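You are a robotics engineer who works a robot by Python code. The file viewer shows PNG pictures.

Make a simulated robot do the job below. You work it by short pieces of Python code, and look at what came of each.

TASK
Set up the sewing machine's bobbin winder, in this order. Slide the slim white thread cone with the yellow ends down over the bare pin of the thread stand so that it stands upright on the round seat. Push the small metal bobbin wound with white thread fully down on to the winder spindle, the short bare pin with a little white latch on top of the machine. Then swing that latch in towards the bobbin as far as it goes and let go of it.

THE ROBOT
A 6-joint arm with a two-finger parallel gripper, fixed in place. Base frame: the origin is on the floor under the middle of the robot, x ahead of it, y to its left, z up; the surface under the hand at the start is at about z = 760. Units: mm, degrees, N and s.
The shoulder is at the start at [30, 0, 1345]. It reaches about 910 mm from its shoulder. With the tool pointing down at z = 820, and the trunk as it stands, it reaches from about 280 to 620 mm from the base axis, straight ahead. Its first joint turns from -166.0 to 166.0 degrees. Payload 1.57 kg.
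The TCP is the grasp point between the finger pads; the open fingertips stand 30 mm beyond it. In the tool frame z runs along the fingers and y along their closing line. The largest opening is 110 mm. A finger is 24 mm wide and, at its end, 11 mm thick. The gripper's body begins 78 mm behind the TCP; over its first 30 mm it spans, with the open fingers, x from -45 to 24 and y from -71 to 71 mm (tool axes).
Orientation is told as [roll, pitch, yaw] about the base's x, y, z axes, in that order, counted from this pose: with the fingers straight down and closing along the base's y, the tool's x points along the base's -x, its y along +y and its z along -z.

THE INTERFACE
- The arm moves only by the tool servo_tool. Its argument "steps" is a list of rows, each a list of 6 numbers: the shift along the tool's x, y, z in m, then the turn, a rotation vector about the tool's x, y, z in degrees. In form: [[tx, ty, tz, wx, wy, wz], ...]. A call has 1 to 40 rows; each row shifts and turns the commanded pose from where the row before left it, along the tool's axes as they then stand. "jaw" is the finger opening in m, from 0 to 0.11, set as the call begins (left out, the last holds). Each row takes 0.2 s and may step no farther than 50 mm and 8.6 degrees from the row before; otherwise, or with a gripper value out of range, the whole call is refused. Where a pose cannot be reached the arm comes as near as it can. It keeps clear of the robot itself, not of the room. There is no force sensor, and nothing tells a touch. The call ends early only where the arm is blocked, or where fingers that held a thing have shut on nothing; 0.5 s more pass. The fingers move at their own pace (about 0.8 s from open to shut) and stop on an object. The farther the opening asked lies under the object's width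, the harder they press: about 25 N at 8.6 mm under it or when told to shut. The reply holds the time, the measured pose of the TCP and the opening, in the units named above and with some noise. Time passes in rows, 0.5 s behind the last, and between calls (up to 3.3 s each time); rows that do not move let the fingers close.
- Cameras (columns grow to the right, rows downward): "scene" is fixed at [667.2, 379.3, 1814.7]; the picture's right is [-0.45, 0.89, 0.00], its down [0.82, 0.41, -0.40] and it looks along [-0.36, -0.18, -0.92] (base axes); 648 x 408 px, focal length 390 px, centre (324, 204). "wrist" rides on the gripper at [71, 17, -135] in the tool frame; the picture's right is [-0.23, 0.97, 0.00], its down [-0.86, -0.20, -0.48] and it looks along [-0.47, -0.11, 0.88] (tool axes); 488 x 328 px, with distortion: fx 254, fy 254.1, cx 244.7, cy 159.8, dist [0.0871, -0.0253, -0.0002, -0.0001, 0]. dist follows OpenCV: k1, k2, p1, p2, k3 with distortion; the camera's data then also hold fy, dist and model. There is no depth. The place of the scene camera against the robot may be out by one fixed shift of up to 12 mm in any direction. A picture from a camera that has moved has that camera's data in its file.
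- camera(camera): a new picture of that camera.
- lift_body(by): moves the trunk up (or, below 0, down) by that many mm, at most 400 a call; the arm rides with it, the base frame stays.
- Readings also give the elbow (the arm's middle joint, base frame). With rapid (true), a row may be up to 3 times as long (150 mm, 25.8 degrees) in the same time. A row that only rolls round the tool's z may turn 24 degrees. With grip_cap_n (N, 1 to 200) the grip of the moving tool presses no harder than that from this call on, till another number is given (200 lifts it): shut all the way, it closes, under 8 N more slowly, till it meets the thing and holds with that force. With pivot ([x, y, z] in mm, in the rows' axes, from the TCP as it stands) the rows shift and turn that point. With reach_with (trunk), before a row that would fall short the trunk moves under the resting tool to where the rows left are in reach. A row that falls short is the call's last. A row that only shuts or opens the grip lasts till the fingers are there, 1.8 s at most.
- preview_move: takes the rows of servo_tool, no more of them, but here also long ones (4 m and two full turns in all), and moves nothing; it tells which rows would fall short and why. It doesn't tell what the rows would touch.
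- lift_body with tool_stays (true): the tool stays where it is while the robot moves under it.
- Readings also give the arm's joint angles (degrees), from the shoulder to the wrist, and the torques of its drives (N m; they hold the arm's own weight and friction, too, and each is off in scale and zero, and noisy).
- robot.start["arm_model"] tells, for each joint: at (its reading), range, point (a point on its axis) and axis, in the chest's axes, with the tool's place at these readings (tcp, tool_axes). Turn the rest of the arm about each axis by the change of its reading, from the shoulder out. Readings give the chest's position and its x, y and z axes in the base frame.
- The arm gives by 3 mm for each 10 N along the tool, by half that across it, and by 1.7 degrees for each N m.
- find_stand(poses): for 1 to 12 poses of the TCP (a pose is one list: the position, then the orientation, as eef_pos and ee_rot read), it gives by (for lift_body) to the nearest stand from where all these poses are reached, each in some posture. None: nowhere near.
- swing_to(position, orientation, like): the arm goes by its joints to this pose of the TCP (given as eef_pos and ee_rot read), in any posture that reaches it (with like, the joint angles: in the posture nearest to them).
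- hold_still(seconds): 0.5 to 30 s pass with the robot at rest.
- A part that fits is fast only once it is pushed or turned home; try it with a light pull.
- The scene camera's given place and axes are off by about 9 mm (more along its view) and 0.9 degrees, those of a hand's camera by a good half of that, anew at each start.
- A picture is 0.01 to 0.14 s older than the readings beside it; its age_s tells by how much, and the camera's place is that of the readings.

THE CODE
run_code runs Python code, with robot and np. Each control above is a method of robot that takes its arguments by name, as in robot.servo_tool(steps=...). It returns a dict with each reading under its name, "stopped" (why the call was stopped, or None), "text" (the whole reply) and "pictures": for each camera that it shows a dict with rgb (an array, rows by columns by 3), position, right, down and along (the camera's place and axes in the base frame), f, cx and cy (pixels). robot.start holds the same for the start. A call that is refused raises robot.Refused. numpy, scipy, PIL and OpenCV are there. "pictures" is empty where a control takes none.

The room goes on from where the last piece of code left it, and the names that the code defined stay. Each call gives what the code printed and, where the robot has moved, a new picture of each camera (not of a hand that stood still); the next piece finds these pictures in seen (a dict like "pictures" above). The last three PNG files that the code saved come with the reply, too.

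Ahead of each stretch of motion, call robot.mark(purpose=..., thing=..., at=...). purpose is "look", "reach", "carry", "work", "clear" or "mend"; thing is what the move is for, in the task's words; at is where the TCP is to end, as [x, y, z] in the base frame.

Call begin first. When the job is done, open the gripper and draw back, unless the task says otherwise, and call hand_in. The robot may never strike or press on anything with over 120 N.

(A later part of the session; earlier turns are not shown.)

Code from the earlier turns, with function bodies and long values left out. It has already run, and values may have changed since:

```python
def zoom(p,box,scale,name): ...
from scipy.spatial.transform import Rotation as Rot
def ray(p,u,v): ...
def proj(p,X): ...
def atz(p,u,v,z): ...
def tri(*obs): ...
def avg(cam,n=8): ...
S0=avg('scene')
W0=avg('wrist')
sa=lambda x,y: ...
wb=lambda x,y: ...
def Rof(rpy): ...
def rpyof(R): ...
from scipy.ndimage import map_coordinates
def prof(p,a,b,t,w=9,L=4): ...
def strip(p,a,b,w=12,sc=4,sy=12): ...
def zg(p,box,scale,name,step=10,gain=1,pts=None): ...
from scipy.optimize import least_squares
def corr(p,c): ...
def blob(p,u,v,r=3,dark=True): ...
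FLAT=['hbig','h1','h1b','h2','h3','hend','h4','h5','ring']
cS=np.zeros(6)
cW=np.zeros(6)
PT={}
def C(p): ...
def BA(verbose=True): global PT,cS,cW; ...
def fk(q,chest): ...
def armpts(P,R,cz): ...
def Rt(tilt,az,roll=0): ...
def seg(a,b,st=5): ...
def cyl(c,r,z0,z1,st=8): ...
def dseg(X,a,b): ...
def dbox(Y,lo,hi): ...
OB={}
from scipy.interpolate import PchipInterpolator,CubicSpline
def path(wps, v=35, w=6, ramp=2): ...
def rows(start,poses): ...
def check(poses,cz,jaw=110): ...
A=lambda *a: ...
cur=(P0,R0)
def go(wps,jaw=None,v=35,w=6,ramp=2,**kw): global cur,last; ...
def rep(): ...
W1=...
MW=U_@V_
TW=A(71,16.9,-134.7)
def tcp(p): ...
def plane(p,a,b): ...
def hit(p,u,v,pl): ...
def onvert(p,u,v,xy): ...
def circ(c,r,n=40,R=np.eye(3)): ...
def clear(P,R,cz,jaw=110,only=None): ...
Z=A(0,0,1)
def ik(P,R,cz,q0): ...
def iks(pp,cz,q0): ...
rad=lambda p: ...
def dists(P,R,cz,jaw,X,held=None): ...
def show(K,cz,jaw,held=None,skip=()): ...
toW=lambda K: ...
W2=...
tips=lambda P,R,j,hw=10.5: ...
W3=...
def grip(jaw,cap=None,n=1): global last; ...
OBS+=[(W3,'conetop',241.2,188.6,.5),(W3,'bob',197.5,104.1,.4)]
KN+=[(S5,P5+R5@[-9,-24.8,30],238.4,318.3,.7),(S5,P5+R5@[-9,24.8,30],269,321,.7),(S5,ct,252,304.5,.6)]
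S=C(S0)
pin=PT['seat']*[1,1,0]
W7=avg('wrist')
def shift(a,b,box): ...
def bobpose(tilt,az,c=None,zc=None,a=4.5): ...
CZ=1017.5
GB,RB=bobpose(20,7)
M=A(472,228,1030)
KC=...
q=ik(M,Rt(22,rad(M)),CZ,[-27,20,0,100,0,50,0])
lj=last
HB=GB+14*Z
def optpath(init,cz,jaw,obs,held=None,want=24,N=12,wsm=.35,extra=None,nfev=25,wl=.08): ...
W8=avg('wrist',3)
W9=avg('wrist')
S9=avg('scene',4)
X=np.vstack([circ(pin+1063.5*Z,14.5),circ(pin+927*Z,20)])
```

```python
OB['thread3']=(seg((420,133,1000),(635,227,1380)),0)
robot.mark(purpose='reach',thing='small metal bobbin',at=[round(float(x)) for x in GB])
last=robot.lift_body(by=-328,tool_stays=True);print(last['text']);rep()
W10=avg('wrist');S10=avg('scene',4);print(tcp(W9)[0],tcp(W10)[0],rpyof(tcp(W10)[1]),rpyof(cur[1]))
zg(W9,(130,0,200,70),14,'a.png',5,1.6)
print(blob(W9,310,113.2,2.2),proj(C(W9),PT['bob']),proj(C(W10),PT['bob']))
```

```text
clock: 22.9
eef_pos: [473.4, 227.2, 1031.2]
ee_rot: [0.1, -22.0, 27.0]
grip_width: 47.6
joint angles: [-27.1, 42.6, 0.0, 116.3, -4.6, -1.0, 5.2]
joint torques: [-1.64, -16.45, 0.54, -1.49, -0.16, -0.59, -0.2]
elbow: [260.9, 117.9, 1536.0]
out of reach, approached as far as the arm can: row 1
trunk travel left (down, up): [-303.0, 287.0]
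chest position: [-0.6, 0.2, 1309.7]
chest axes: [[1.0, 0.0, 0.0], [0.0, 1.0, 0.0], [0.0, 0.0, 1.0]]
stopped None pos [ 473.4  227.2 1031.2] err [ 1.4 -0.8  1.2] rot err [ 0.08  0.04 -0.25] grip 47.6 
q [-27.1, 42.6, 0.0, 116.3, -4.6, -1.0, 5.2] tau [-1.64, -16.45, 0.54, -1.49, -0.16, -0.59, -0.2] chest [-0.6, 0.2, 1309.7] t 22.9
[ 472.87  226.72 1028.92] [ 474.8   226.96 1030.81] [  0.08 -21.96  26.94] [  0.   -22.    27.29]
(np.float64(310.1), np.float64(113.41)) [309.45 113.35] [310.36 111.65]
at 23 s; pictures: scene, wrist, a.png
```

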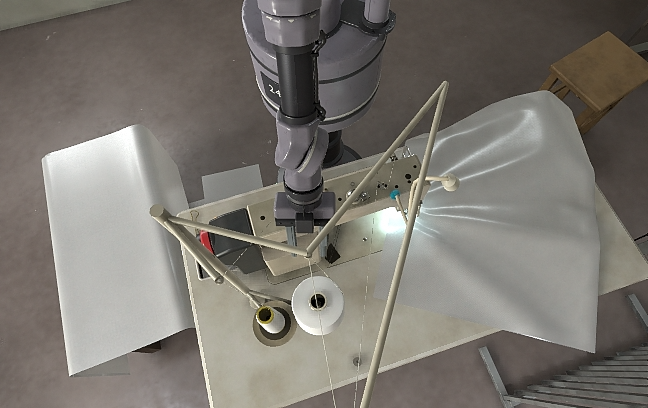

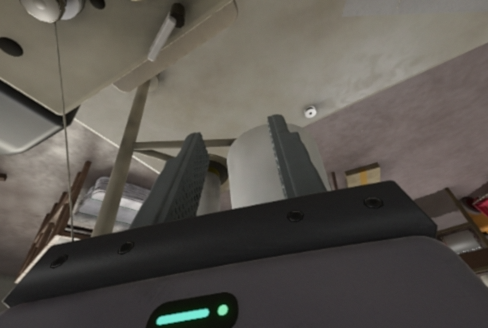

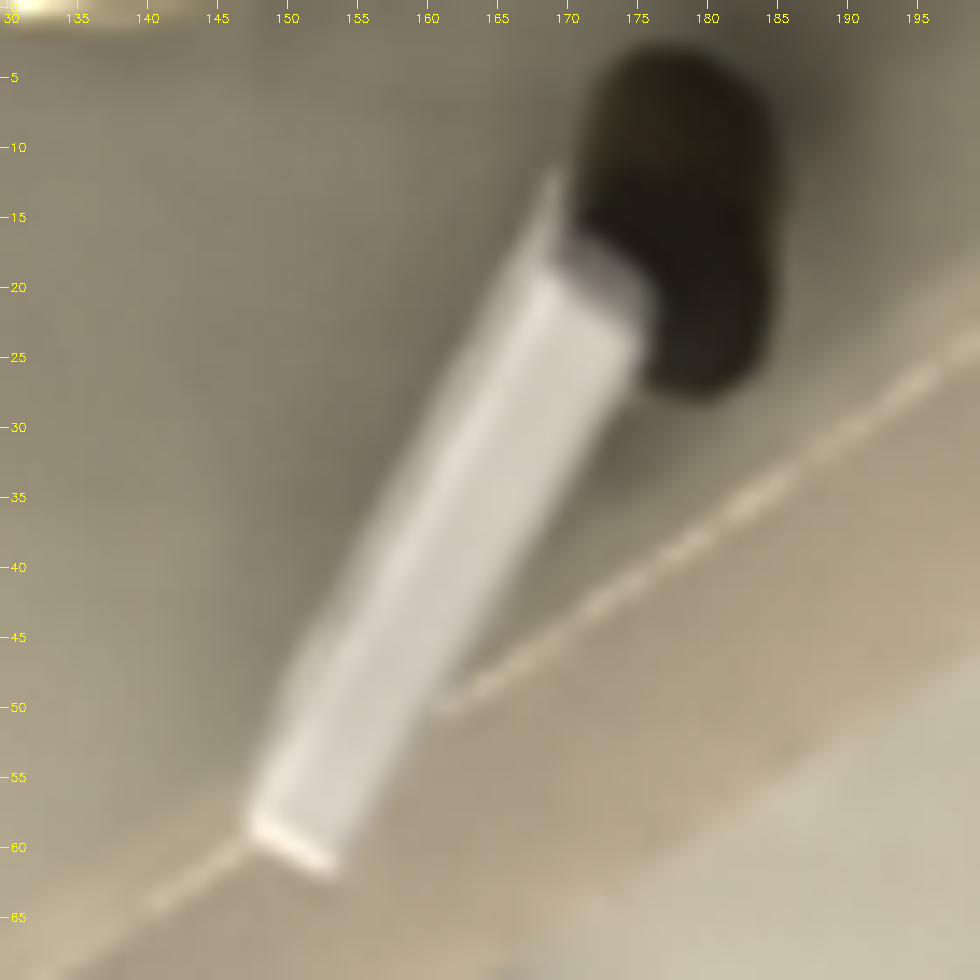

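```python
def sync():
    global cur
    f=fk(last['joint angles'],np.array(last['chest position']));w=tcp(robot.camera(camera='wrist')['pictures']['wrist']);print('fk',f[0],rpyof(f[1]),'cam',w[0],rpyof(w[1]),'cur',cur[0],rpyof(cur[1]));return w
cur=sync()
M2=A(461,255,1000)
go([(M2,Rt(9,29))],jaw=34,v=25,w=5);sync()
if last['joint angles'][5]>4:
    last=robot.lift_body(by=round(CZ-last['chest position'][2]),tool_stays=True);print(last['text']);sync()
```

```text
fk [ 472.72  227.38 1029.83] [  0.11 -21.97  26.99] cam [ 474.8   226.96 1030.81] [  0.08 -21.96  26.94] cur [ 472.  228. 1030.] [  0.   -22.    27.29]
stopped None pos [459.4 255.5 998.1] err [-1.6  0.5 -1.9] rot err [0.09 0.05 0.32] grip 33.8 
q [-30.9, 49.6, 0.0, 103.4, -5.7, 20.8, -3.2] tau [-1.79, -18.15, 0.63, -1.61, -0.09, -0.4, -0.21] chest [-0.7, -0.0, 1309.7] t 24.4
fk [458.15 255.94 998.64] [ 0.12 -9.02 29.27] cam [458.8  255.18 998.89] [ 0.21 -8.99 29.2 ] cur [ 461.  255. 1000.] [ 0. -9. 29.]
clock: 29.2
eef_pos: [459.3, 255.6, 1000.5]
ee_rot: [0.3, -9.2, 29.3]
grip_width: 33.8
joint angles: [-30.8, 20.5, 0.0, 92.0, -18.9, 68.6, -17.2]
joint torques: [-1.61, -13.82, 0.55, -4.13, -0.08, -0.41, -0.17]
elbow: [162.2, 77.7, 1328.1]
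trunk travel left (down, up): [-11.0, 579.0]
chest position: [-0.3, -1.1, 1019.4]
chest axes: [[1.0, 0.0, 0.0001], [0.0, 1.0, 0.0], [-0.0001, 0.0, 1.0]]
fk [ 458.78  254.39 1000.62] [ 0.2  -9.09 29.17] cam [ 458.91  255.71 1000.78] [ 0.17 -9.04 29.26] cur [ 461.  255. 1000.] [ 0. -9. 29.]
at 29 s; pictures: scene, wrist
```

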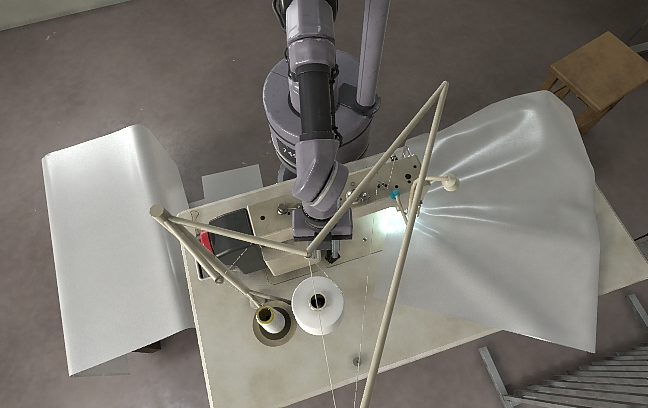

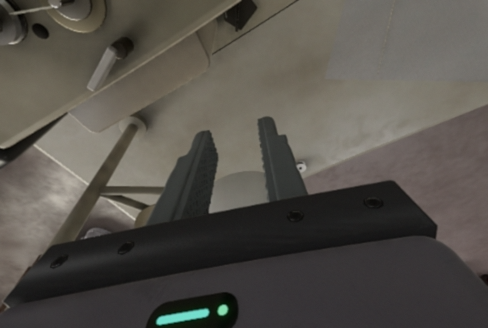

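```python
W11=avg('wrist');S11=avg('scene',4);r11=last
zg(W11,(0,0,150,105),9,'c.png',5,1.6)
CZ=1019.4;cur=(A(459,255.3,1000.6),Rof([.2,-9.1,29.22]))
KD=KD35.copy();KD[10,3]=26;KD[11,3]=30.5;KD[12,3]=33;KD[13,3]=34.5;KD[3,3]=8.5
KD[16,2]=806;KD[17,2]=808;KD[18,2]=809;KD[19,2]=809
pp=path([cur]+toW(KD[3:]),22,4.5);check(pp,CZ,34)
t=robot.preview_move(steps=rows(cur,pp))['text'];print(t)
if 'would fall short' not in t:
    go(toW(KD[3:12]),v=22,w=4.5);sync()
    W12=avg('wrist');S12=avg('scene',4);r12=last
    zg(W12,(0,0,488,250),3,'a.png',20,1.3,pts=proj(C(W12),circ(PT['bob'],10,16)));zg(S12,(260,150,440,370),5,'b.png')
```

```text
29 {'rods': (125, 'wj', 0), 'pole': (127, 'body', 0), 'big': (8, 'body', 18), 'thread': (1, 'fore', 28), 'lamp': (72, 'wj', 14), 'mach': (6, 'cam', 6), 'knobs': (26, 'cam', 5), 'thread2': (16, 'wj', 19), 'cone': (115, 'body', 6), 'seat': (54, 'body', 18), 'pin': (131, 'body', 6), 'bbox': (30, 'fing', 3), 'thread3': (38, 'body', 0), 'reach': (12, '', 24)}
every row is in reach
stopped None pos [503.4 388.8 802.6] err [ 0.38 -2.41 -2.22] rot err [-0.26  0.17 -0.33] grip 33.8 
q [-39.1, 44.4, 0.0, 97.1, 2.6, 9.6, -8.6] tau [-2.02, -18.81, 0.4, -3.12, -0.19, -0.77, -0.2] chest [-0.2, -1.1, 1019.4] t 32.8
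fk [504.58 388.65 803.9 ] [ -0.   -30.23  40.54] cam [504.38 389.51 802.14] [  0.11 -30.14  40.48] cur [503.02 391.21 804.82] [  0.   -30.5   40.88]
at 33 s; pictures: scene, wrist, c.png, a.png, b.png
```

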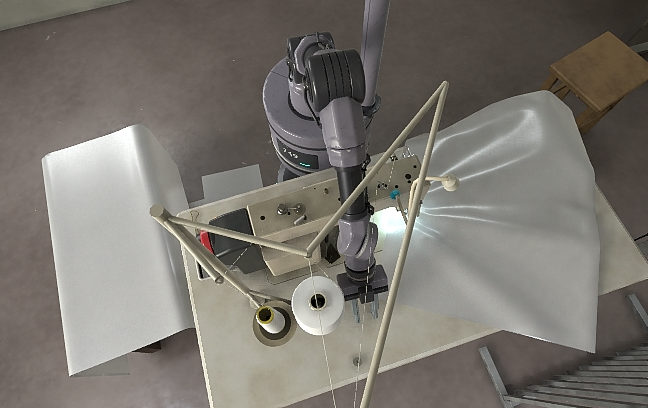

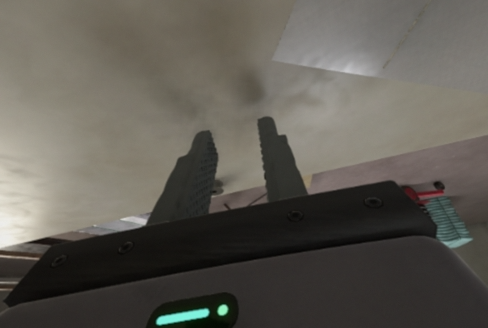

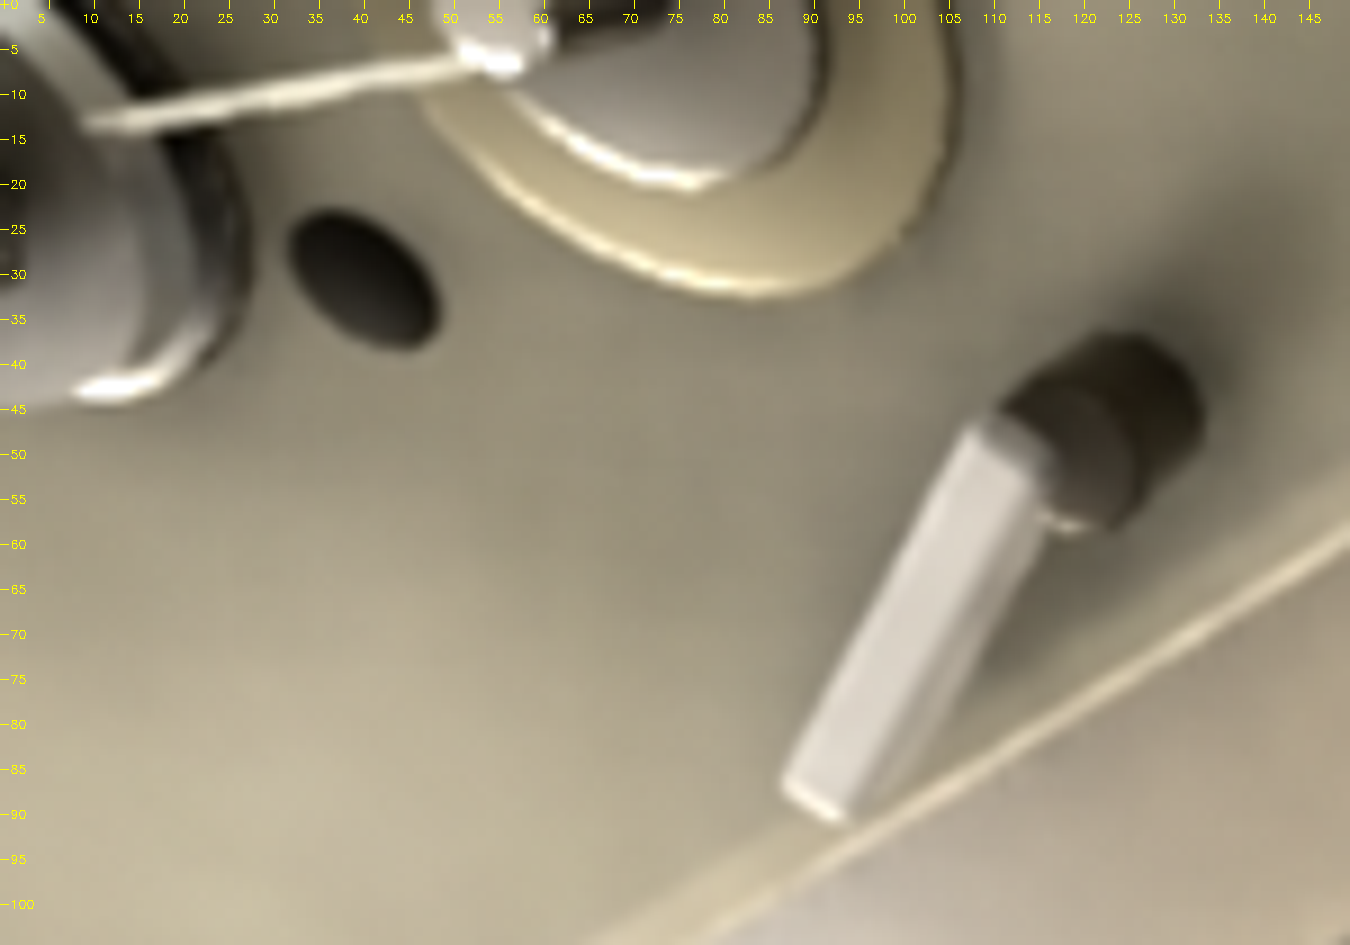

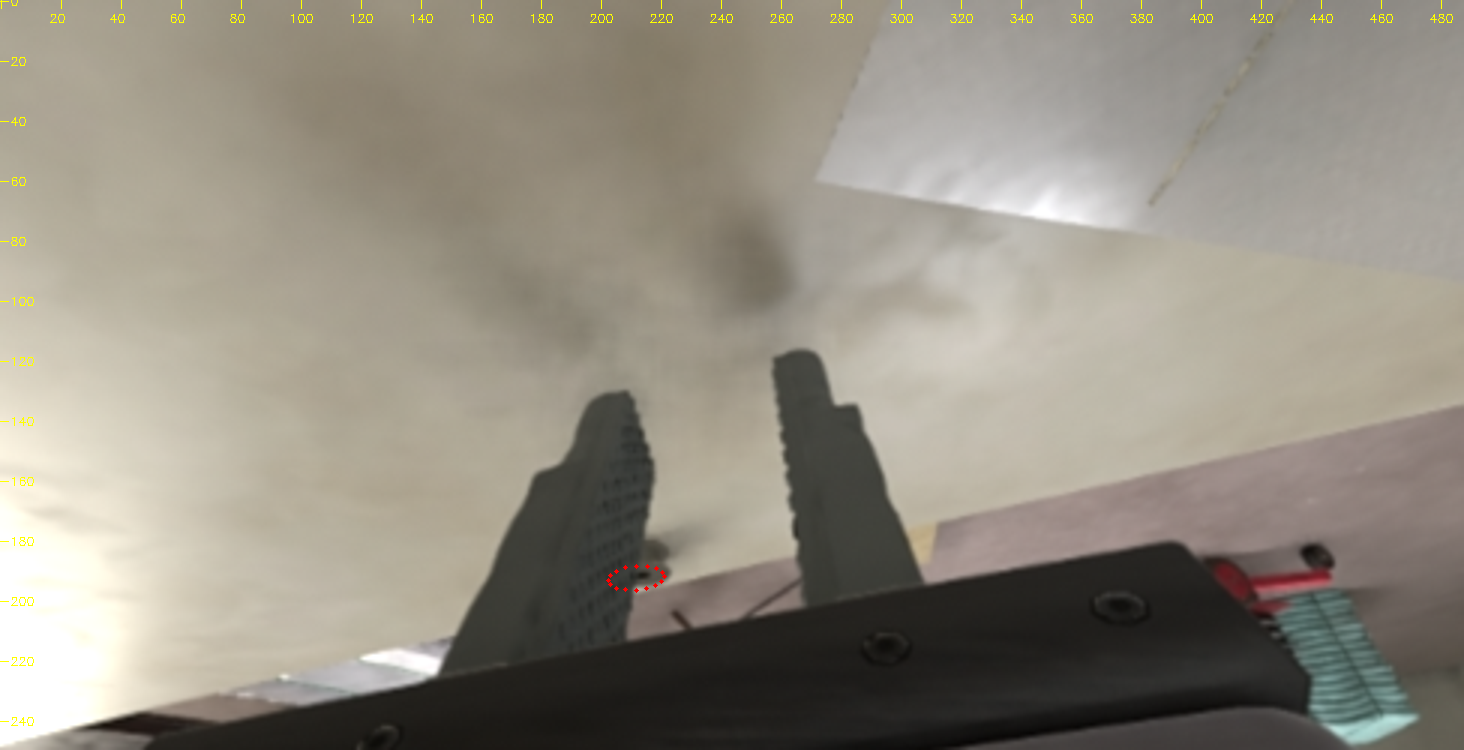

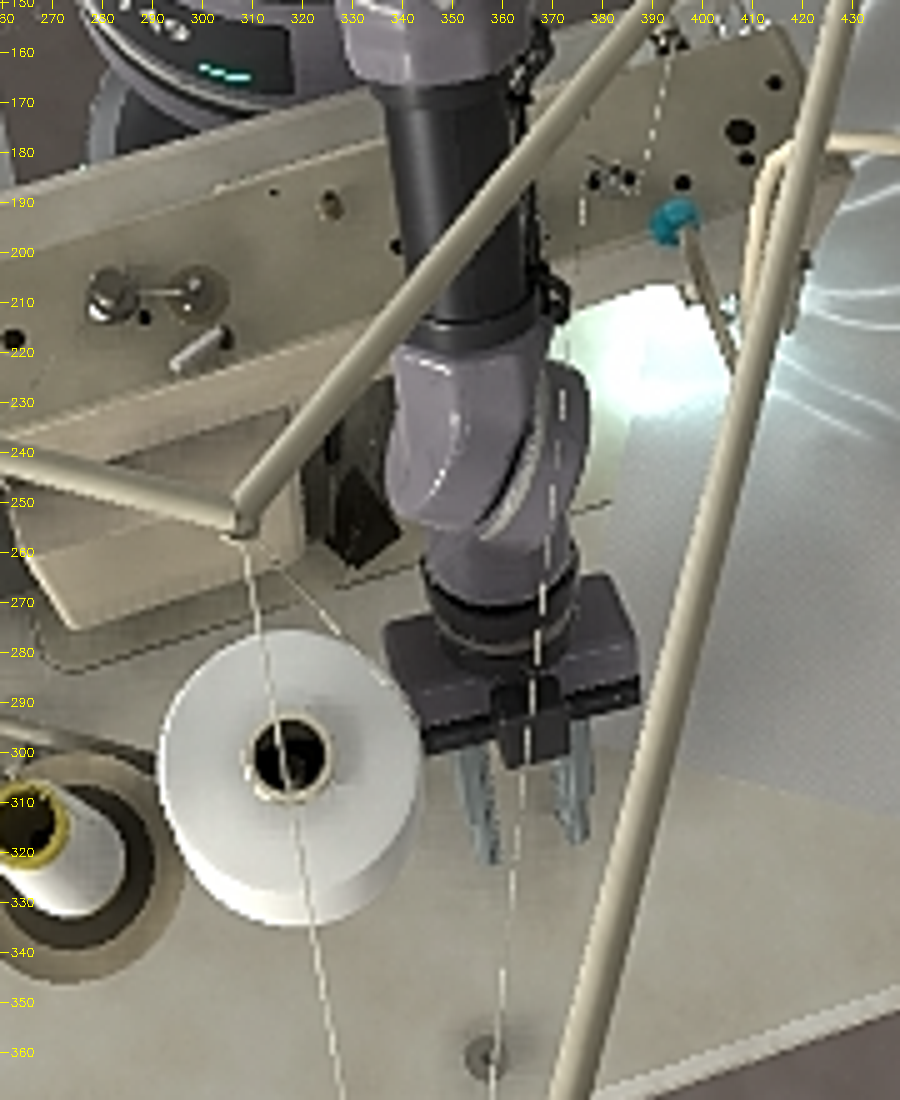

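```python
cur=(cur[0]+A(.9,-1.4,-1.7),Rof([0,-30.3,40.6]))
KD[17,2]=809;KD[18,2]=810;KD[19,2]=810
go(toW(KD[12:]),v=22,w=4.5);sync()
W13=avg('wrist');S13=avg('scene',4);r13=last
zg(W13,(190,80,290,170),12,'a.png',5,1.6,pts=proj(C(W13),np.vstack([circ(PT['bob'],10,16),PT['bob']])));zg(S13,(290,260,420,400),8,'b.png');zg(W12,(195,165,245,205),20,'c.png',5,1.8)
```

```text
stopped None pos [614.1 423.6 808.6] err [ 0.71  1.21 -1.4 ] rot err [ 0.02 -0.2   0.3 ] grip 33.8 
q [-39.6, 70.5, 0.0, 37.0, -30.7, 65.5, 20.1] tau [-1.77, -23.57, 0.3, -5.13, -0.45, -0.47, -0.23] chest [-0.2, -1.2, 1019.4] t 36.4
fk [613.03 423.13 811.12] [  0.01 -20.23   7.35] cam [613.85 422.78 810.27] [  0.02 -20.19   7.36] cur [613.39 422.39 810.  ] [  0. -20.   7.]
at 36 s; pictures: scene, wrist, a.png, b.png, c.png
```

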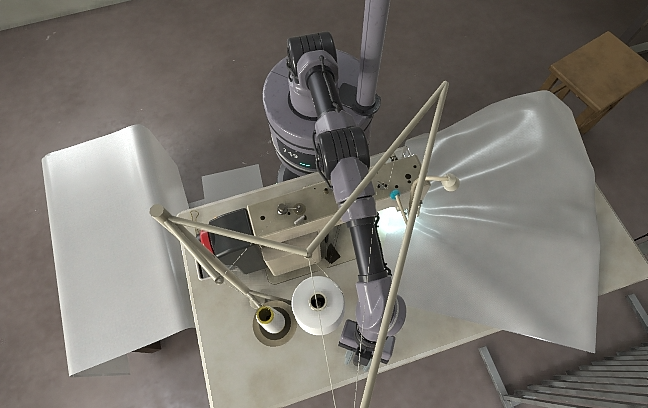

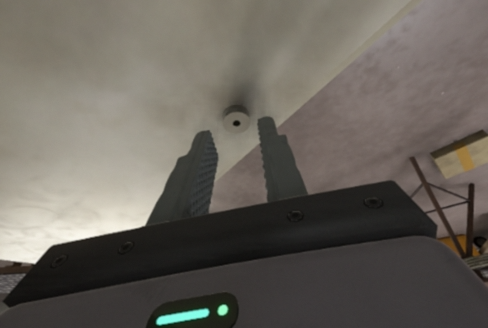

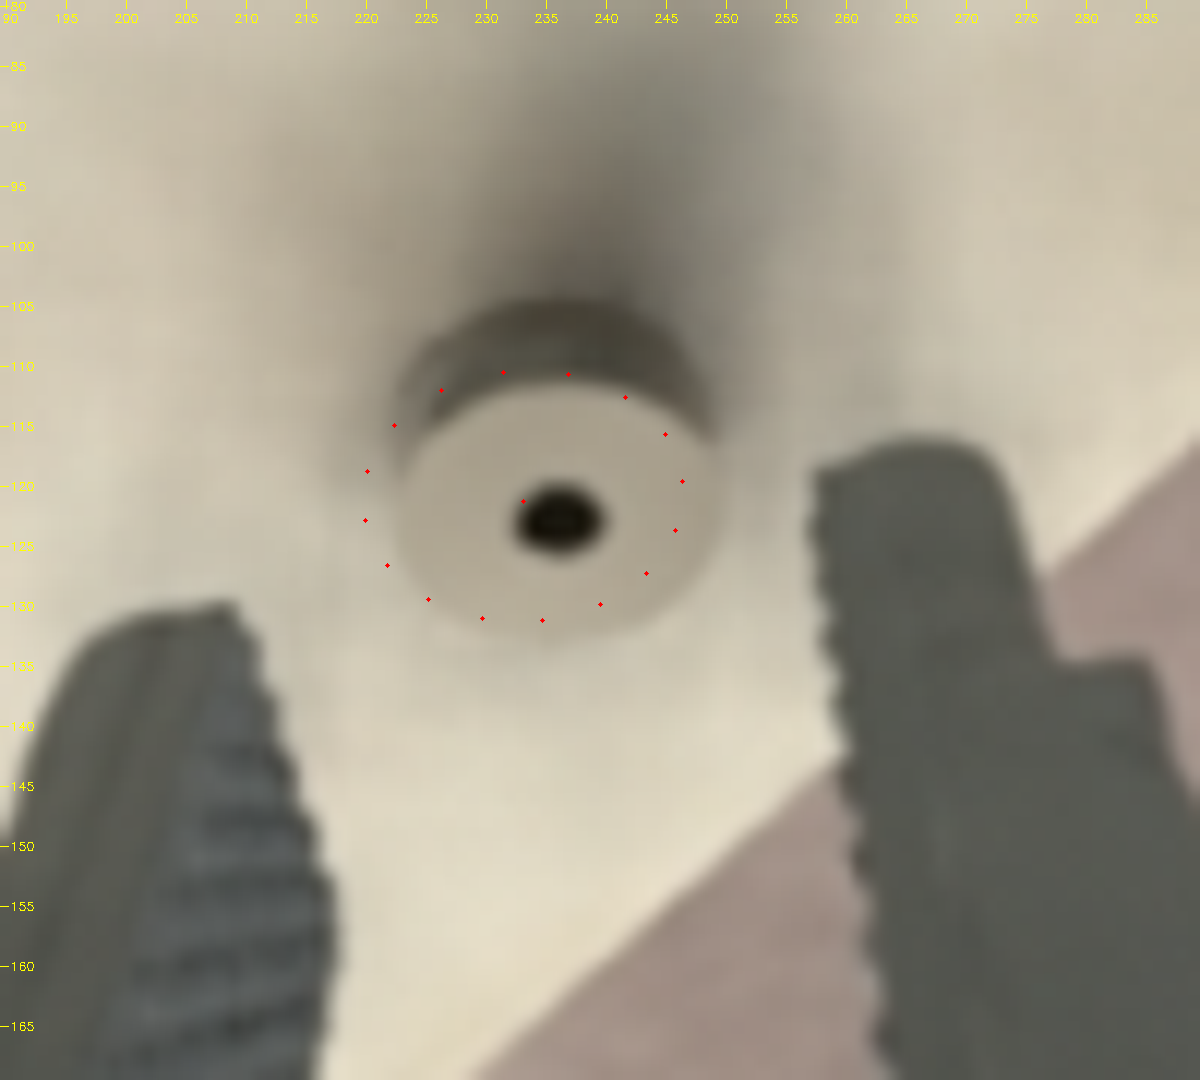

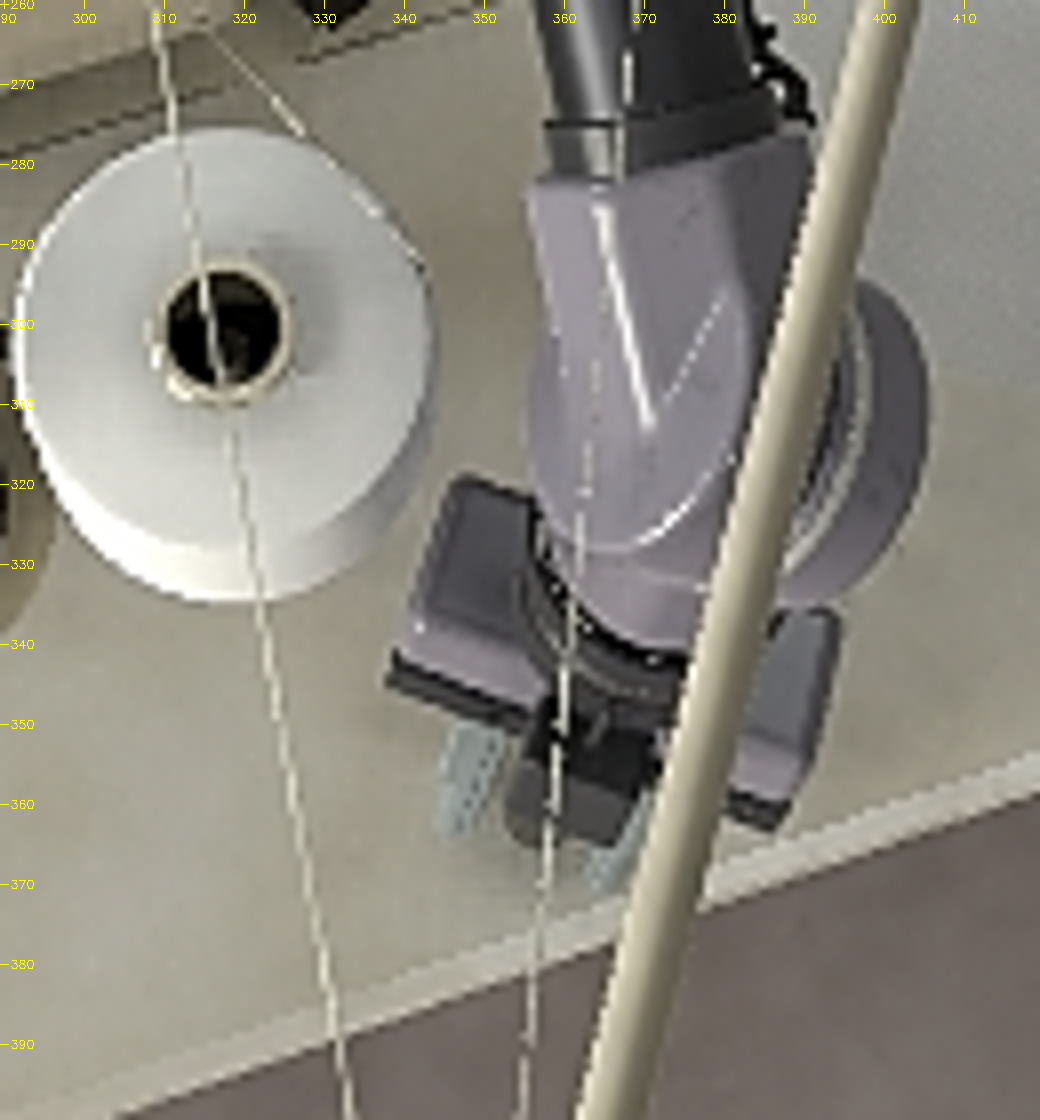

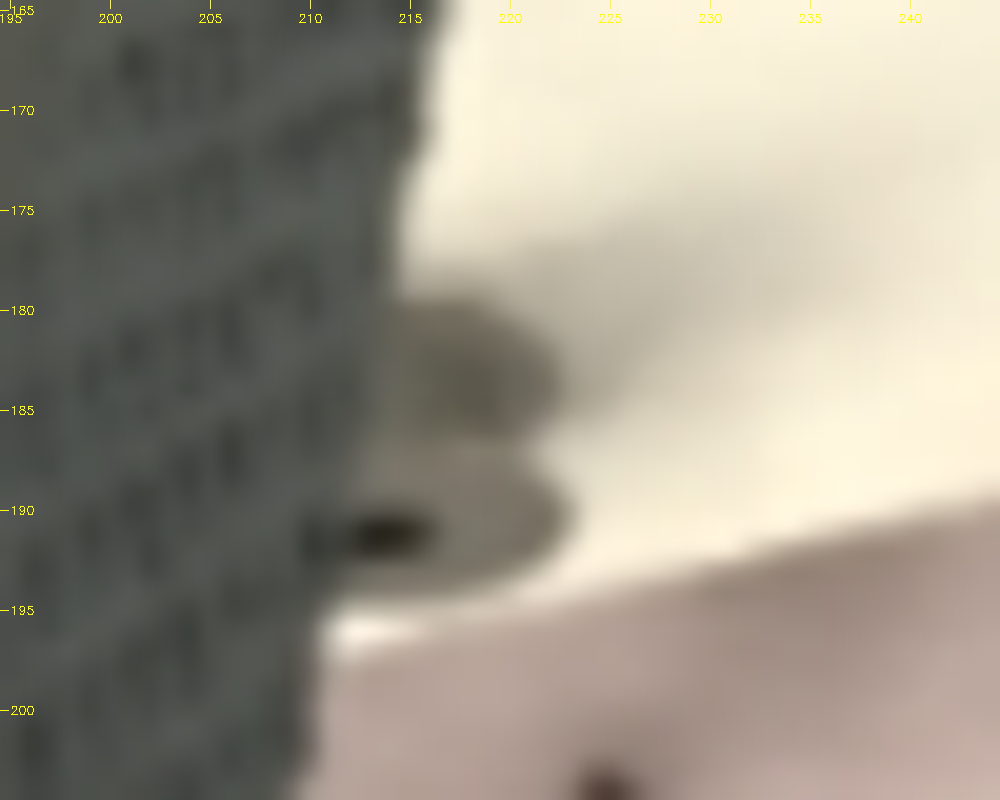

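```python
from scipy.sparse import lil_matrix
DP={}
def shiftp(p,d):
    q=dict(p);q['position']=np.array(p['position'])+d[:3];Rr=Rot.from_rotvec(d[3:],degrees=True).as_matrix()
    for k in('right','down','along'): q[k]=Rr@p[k]
    return q
def C(p):
    if 'dist' not in p: return corr(p,cS)
    return corr(shiftp(p,DP.get(id(p),np.zeros(6))),cW)
def T(p): return tcp(shiftp(p,DP.get(id(p),np.zeros(6))))
WT=dict(W0);WT['position']=TW;WT['right'],WT['down'],WT['along']=MW.T  # camera in the tool frame
KT=[([10.5,-56,30],158.8,141),([-10.5,-56,30],170.5,166.5),([10.5,56,30],311.6,105.8),([10.5,-29,30],193.8,132.8),([-10.5,-29,30],203.2,158),([10.5,29,30],273,114.8),([10.5,-17.9,30],209,129.7),([10.5,17.9,30],257.3,118.3)]
KN=[k for k in KN if 'dist' not in k[0]]
def BA(show=None):
    global cS,cW,PT,DP
    names=sorted({o[1] for o in OBS}); names=[n for n in names if sum(o[1]==n for o in OBS)>1]
    ids=list({id(o[0]):1 for o in OBS if 'dist' in o[0]});n0=12+6*len(ids)
    X0=np.concatenate([tri(*[(C(o[0]),o[2],o[3]) for o in OBS if o[1]==n])[0] for n in names])
    def res(x):
        cc={};D=dict(zip(ids,x[12:n0].reshape(-1,6)))
        def cam(p):
            if id(p) not in cc: cc[id(p)]=corr(shiftp(p,D[id(p)]),x[6:12]) if 'dist' in p else corr(p,x[:6])
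            return cc[id(p)]
        P=dict(zip(names,x[n0:].reshape(-1,3)));r=[]
        for p,n,u,v,sg in OBS:
            if n in P: r+=list((proj(cam(p),P[n])-[u,v])/sg)
        for p,X,u,v,sg in KN: r+=list((proj(cam(p),X)-[u,v])/(sg+.3))
        wt=corr(WT,x[6:12])
        for X,u,v in KT: r+=list((proj(wt,X)-[u,v])/.8)
        r+=list(x[:6]/[8,8,14,.8,.8,.8])+list(x[6:12]/[3.5,3.5,5,.45,.45,.45])+list((x[12:n0].reshape(-1,6)/[.7,.7,.7,.07,.07,.07]).ravel())
        zs=np.array([P[n][2] for n in FLAT]);r+=list((zs-zs.mean())/.4)
        for a,b in VERT:
            if a in P and b in P: r+=list((P[a]-P[b])[:2]/.05)
        return np.array(r)
    o=least_squares(res,np.r_[cS,cW,np.concatenate([DP.get(i,np.zeros(6)) for i in ids]),X0],loss='soft_l1',f_scale=2,x_scale='jac')
    cS,cW=o.x[:6],o.x[6:12];PT=dict(zip(names,o.x[n0:].reshape(-1,3)));DP=dict(zip(ids,o.x[12:n0].reshape(-1,6)))
    sd=np.sqrt(np.diag(np.linalg.inv(o.jac.T@o.jac)))
    print('cS',cS,'cW',cW,'sd',sd[6:12],'cost',o.cost,len(o.fun)-len(o.x))
    for i,n in enumerate(names):
        if show is None or n in show: print(n,PT[n],sd[n0+3*i:n0+3+3*i])
    k=0
    for ob in [o_ for o_ in OBS if o_[1] in PT]+KN:
        if np.abs(o.fun[k:k+2]).max()>2.2: print('  big',ob[1:4],o.fun[k:k+2]*ob[4])
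        k+=2
def eblob(p,u,v,r):
    # centre of a dark ellipse by half-level area
    g=np.asarray(p['rgb'],float).mean(2);yy,xx=np.mgrid[-r:r:.125,-r:r:.125];G=map_coordinates(g,[v+yy,u+xx],order=3);d=np.hypot(xx,yy)
    th=(np.median(G[(d>r*.85)&(d<r)])+G[d<r*.25].mean())/2;m=(G<th)&(d<r)
    from scipy.ndimage import label
    l,_=label(m);m=l==l[len(l)//2,len(l)//2]
    return round(u+xx[m].mean(),2),round(v+yy[m].mean(),2)
OBS+=[(W13,'bob',*eblob(W13,236.2,122.9,7),.25),(W12,'bob',213.6,191.2,.5),(W9,'bob',310.1,113.4,.3),(W11,'bob',*blob(W11,301,167,2),.5),
      (W11,'h4',*eblob(W11,40,30.6,11.5),.4),(W10,'bob',*blob(W10,310.4,112,2.2),.3)]
OBS+=[(W9,'ltip',150.4,60.5,.5),(W11,'ltip',89.8,88.8,.5),(W1,'ltip',190.3,123.3,.5),(S0,'ltip',294.3,222.8,.7),(W12,'cloth',271.3,60,.7),(W2,'cloth',282.7,65,.7),(W9,'cloth',342,16,.7)]
VERT=[]
BA()
P13,R13=T(W13);print(P13,rpyof(R13),tcp(W13)[0])
b=PT['bob'];X=np.vstack([circ(b,10.25,24),circ(b-9*Z,10.25,24),circ(b,2.9,12)])
zg(W13,(205,90,270,145),18,'a.png',5,1.6,pts=proj(C(W13),X));zg(W12,(195,165,245,205),20,'c.png',5,1.8,pts=proj(C(W12),X));zg(W3,(180,85,215,115),25,'b.png',5,1.8,pts=proj(C(W3),X))
```

```text
cS [ 0.97 -6.41 24.08 -1.3  -1.27 -0.19] cW [ 5.24  1.19 -8.33 -0.12  0.14  0.15] sd [0.45 0.46 0.78 0.11 0.11 0.16] cost 25.5874791837656 95
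bob [620.89 425.15 768.78] [1.09 0.64 1.09]
cloth [458.96 394.08 761.74] [2.13 2.69 4.67]
conetop [511.88 395.63 900.96] [0.86 0.67 0.76]
h1 [186.56 352.73 984.74] [0.84 0.89 1.18]
h1b [228.62 356.05 984.76] [0.85 0.84 1.17]
h2 [252.92 334.9  984.76] [0.84 0.81 1.17]
h3 [338.42 233.21 984.68] [0.63 0.59 1.14]
h4 [419.9  146.82 984.5 ] [0.69 0.65 1.13]
h5 [340.15 169.95 984.68] [0.67 0.64 1.16]
hbig [217.49 348.84 984.64] [0.83 0.86 1.17]
hend [454.69 100.01 984.48] [0.9  0.79 1.14]
ltip [437.29 172.31 998.12] [0.98 0.62 1.62]
poleb [615.23 126.19 743.61] [4.04 4.33 9.73]
ring [291.47 242.18 984.72] [0.95 0.91 1.17]
seat [637.41 226.89 923.43] [1.31 0.74 1.14]
spbase [400.08 162.93 985.54] [0.91 0.73 1.76]
[613.55 422.97 810.01] [  0.02 -20.18   7.37] [613.85 422.78 810.27]
at 36 s; pictures: a.png, c.png, b.png
```

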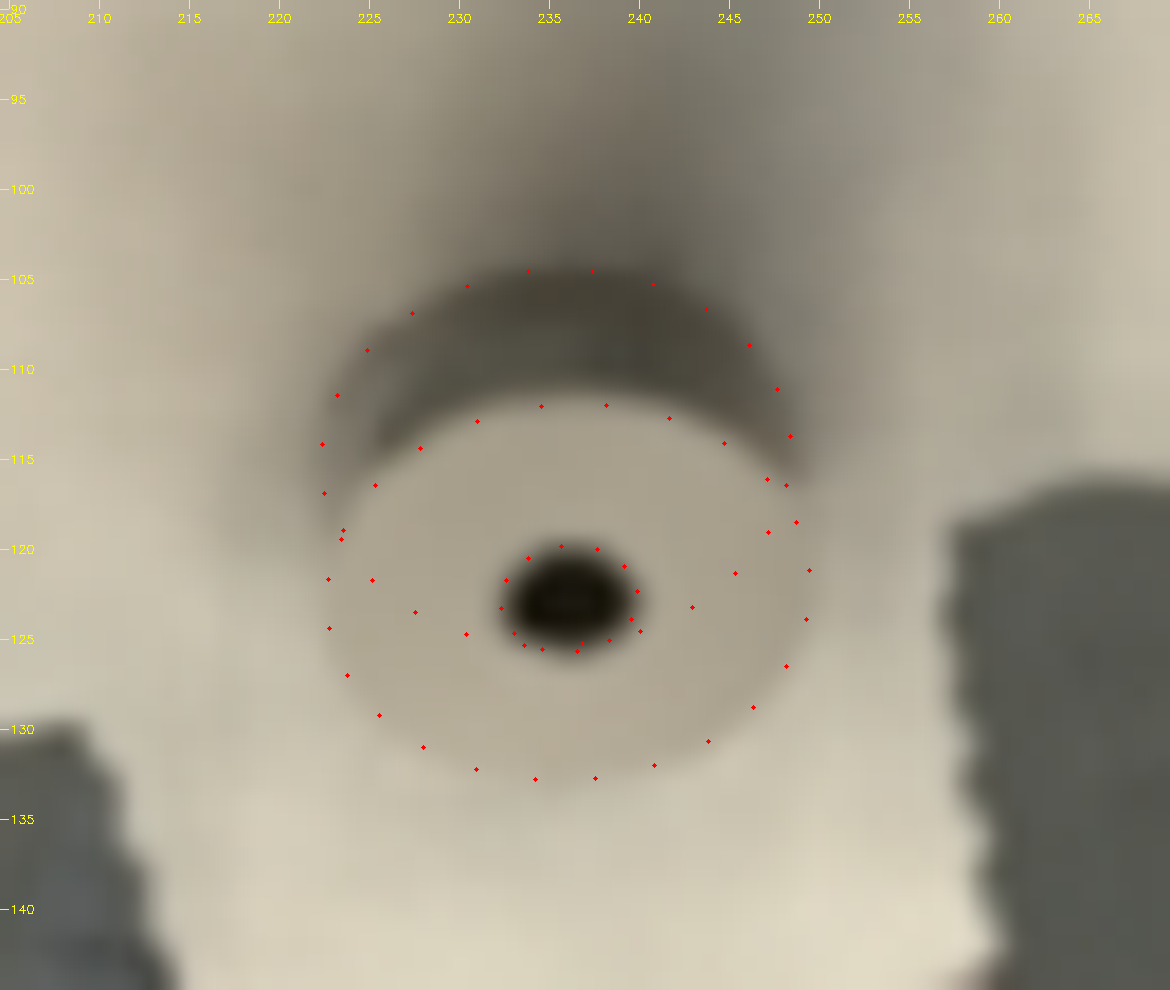

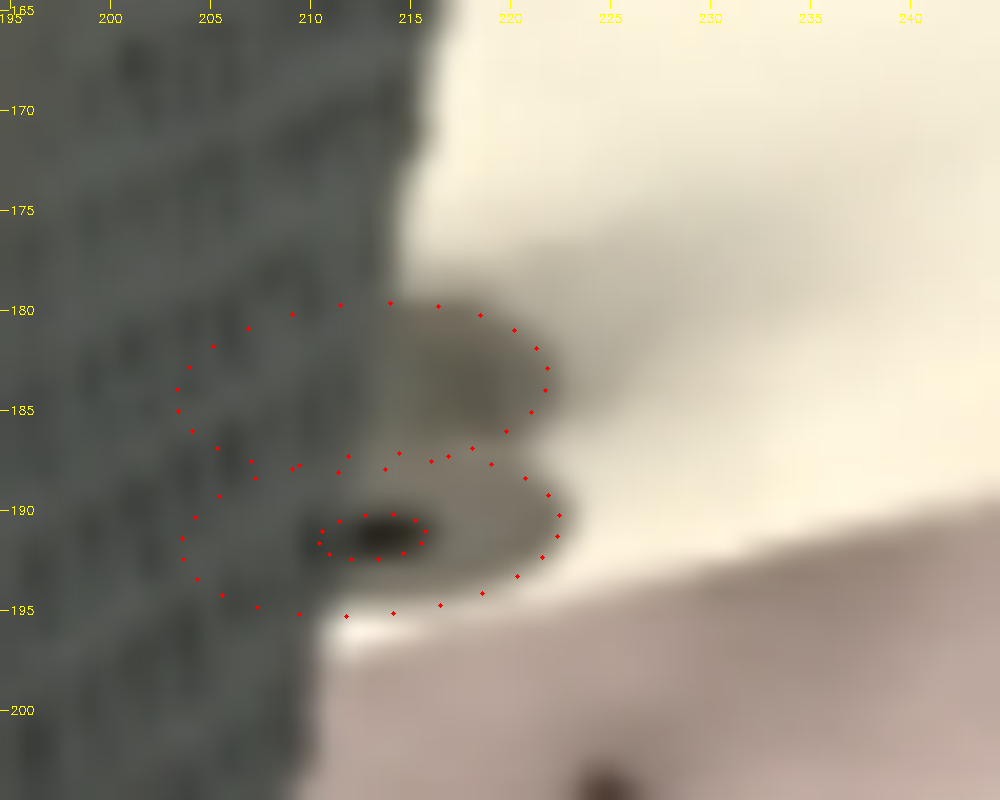

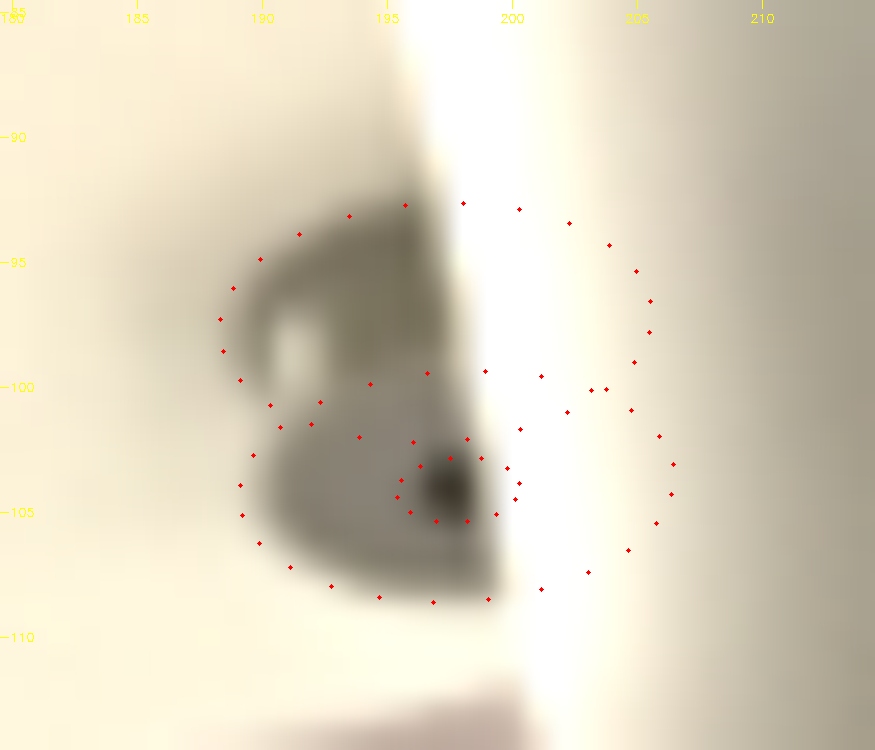

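```python
bob=PT['bob']*[1,1,0]
GB,RB=bobpose(20.15,7.3,bob,761.4,4.2);print(GB,GB-P13)
go([(cur[0]+GB-P13,cur[1])],jaw=30,v=7,ramp=1);sync()
W14=avg('wrist');r14=last
h=eblob(W14,*proj(C(W14),PT['bob']),7);print(h,proj(C(W14),PT['bob']))
P14,R14=tcp(W14);b14=atz(C(W14),*h,769);print('bob in tool',R14.T@(b14-P14),'wanted',RB.T@(PT['bob']-GB))
zg(W14,(195,95,280,170),14,'a.png',5,1.8,pts=proj(C(W14),X))
```

```text
[616.25 424.55 793.18] [  2.7    1.58 -16.83]
stopped None pos [614.9 425.4 792. ] err [-1.19  1.43 -1.17] rot err [-0.07 -0.21  0.27] grip 29.9 
q [-39.6, 73.1, 0.0, 34.8, -30.7, 65.1, 20.3] tau [-1.23, -24.54, 0.49, -4.64, -0.33, -0.62, -0.17] chest [-0.2, -1.1, 1019.4] t 37.5
fk [615.22 424.7  793.61] [ -0.09 -20.22   7.43] cam [615.69 424.44 792.8 ] [  0.05 -20.1    7.26] cur [616.09 423.97 793.17] [  0. -20.   7.]
(np.float64(234.43), np.float64(136.41)) [235.24 136.56]
bob in tool [ 3.72 -0.45 23.98] wanted [ 4.01  0.   24.51]
at 38 s; pictures: scene, wrist, a.png
```

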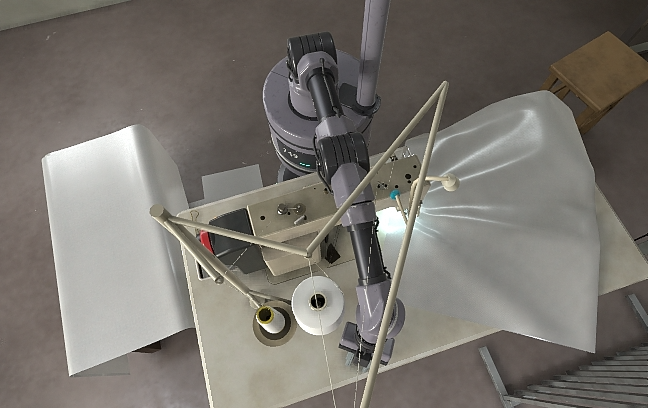

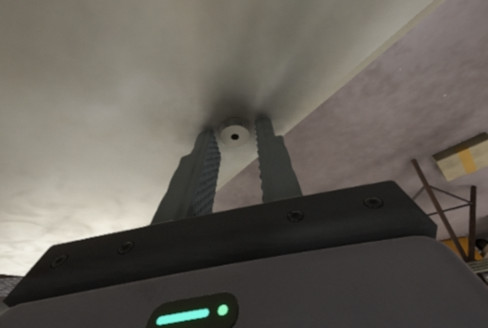

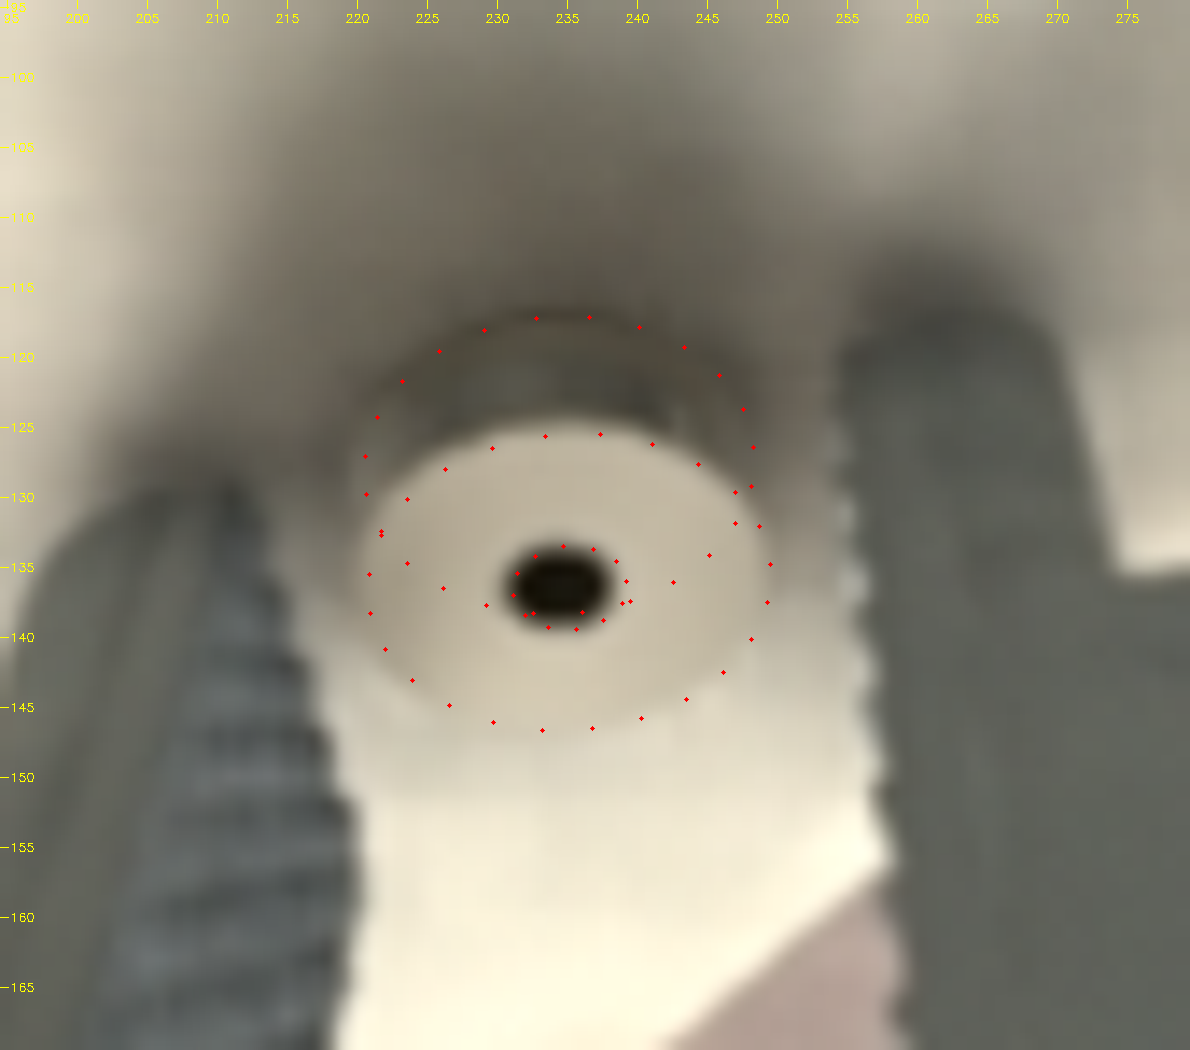

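```python
OBS+=[(W14,'bob',*h,.25)]
grip(0,25)
W15=avg('wrist');r15=last;h15=eblob(W15,*h,7);print(h15)
zg(W15,(195,95,280,170),14,'a.png',5,1.8,pts=proj(C(W14),X))
S=C(S0)
print('pivot top',tri((C(W11),118,50.5),(C(W9),177.8,21),(C(W1),202.2,104.7)),'base',tri((C(W11),125.5,44.5),(C(W9),178,10),(C(W1),202.8,100.5)))
print('latch root',tri((C(W11),111,49.5),(C(W9),171.5,21.5),(C(W1),199.5,105.7)),PT['ltip'])
print('sp top',onvert(C(W11),54,0.5,PT['spbase']),onvert(S,298.6,206.2,PT['spbase']),'knob',tri((C(W0),166.8,204.3),(C(W1),148.3,107.5),(C(W9),42,5)))
sp=PT['spbase']*[1,1,0]
Xs=np.vstack([circ(sp+986.5*Z,12,30),circ(sp+990*Z,7.5,24),circ(sp+1001*Z,2.3,10)])
zg(W11,(0,0,150,105),9,'c.png',5,1.6,pts=proj(C(W11),Xs));zg(W1,(160,68,210,112),22,'b.png',5,1.6,pts=proj(C(W1),Xs))
```

```text
stopped None pos [614.9 425.3 792.2] err [-1.19  1.33 -0.97] rot err [-0.07 -0.21  0.27] grip 19.8 
q [-39.6, 73.1, 0.0, 34.9, -30.7, 65.0, 20.3] tau [-1.85, -24.15, 0.45, -4.99, -0.41, -0.5, -0.19] chest [-0.2, -1.1, 1019.4] t 38.3
(np.float64(234.81), np.float64(136.41))
pivot top (array([414.8, 185.2, 994.9]), [0.4, 0.3, 0.6]) base (array([414.9, 184.9, 983.5]), [0.2, 0.4, 0.3])
latch root (array([415. , 182.4, 996.6]), [0.1, 0.3, 0.2]) [437.29 172.31 998.12]
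sp top [ 400.4   163.09 1000.51] [399.97 163.06 998.51] knob (array([ 420.7,  128.9, 1000.4]), [0.3, 0.3, 0.6])
at 38 s; pictures: scene, wrist, a.png, c.png, b.png
```

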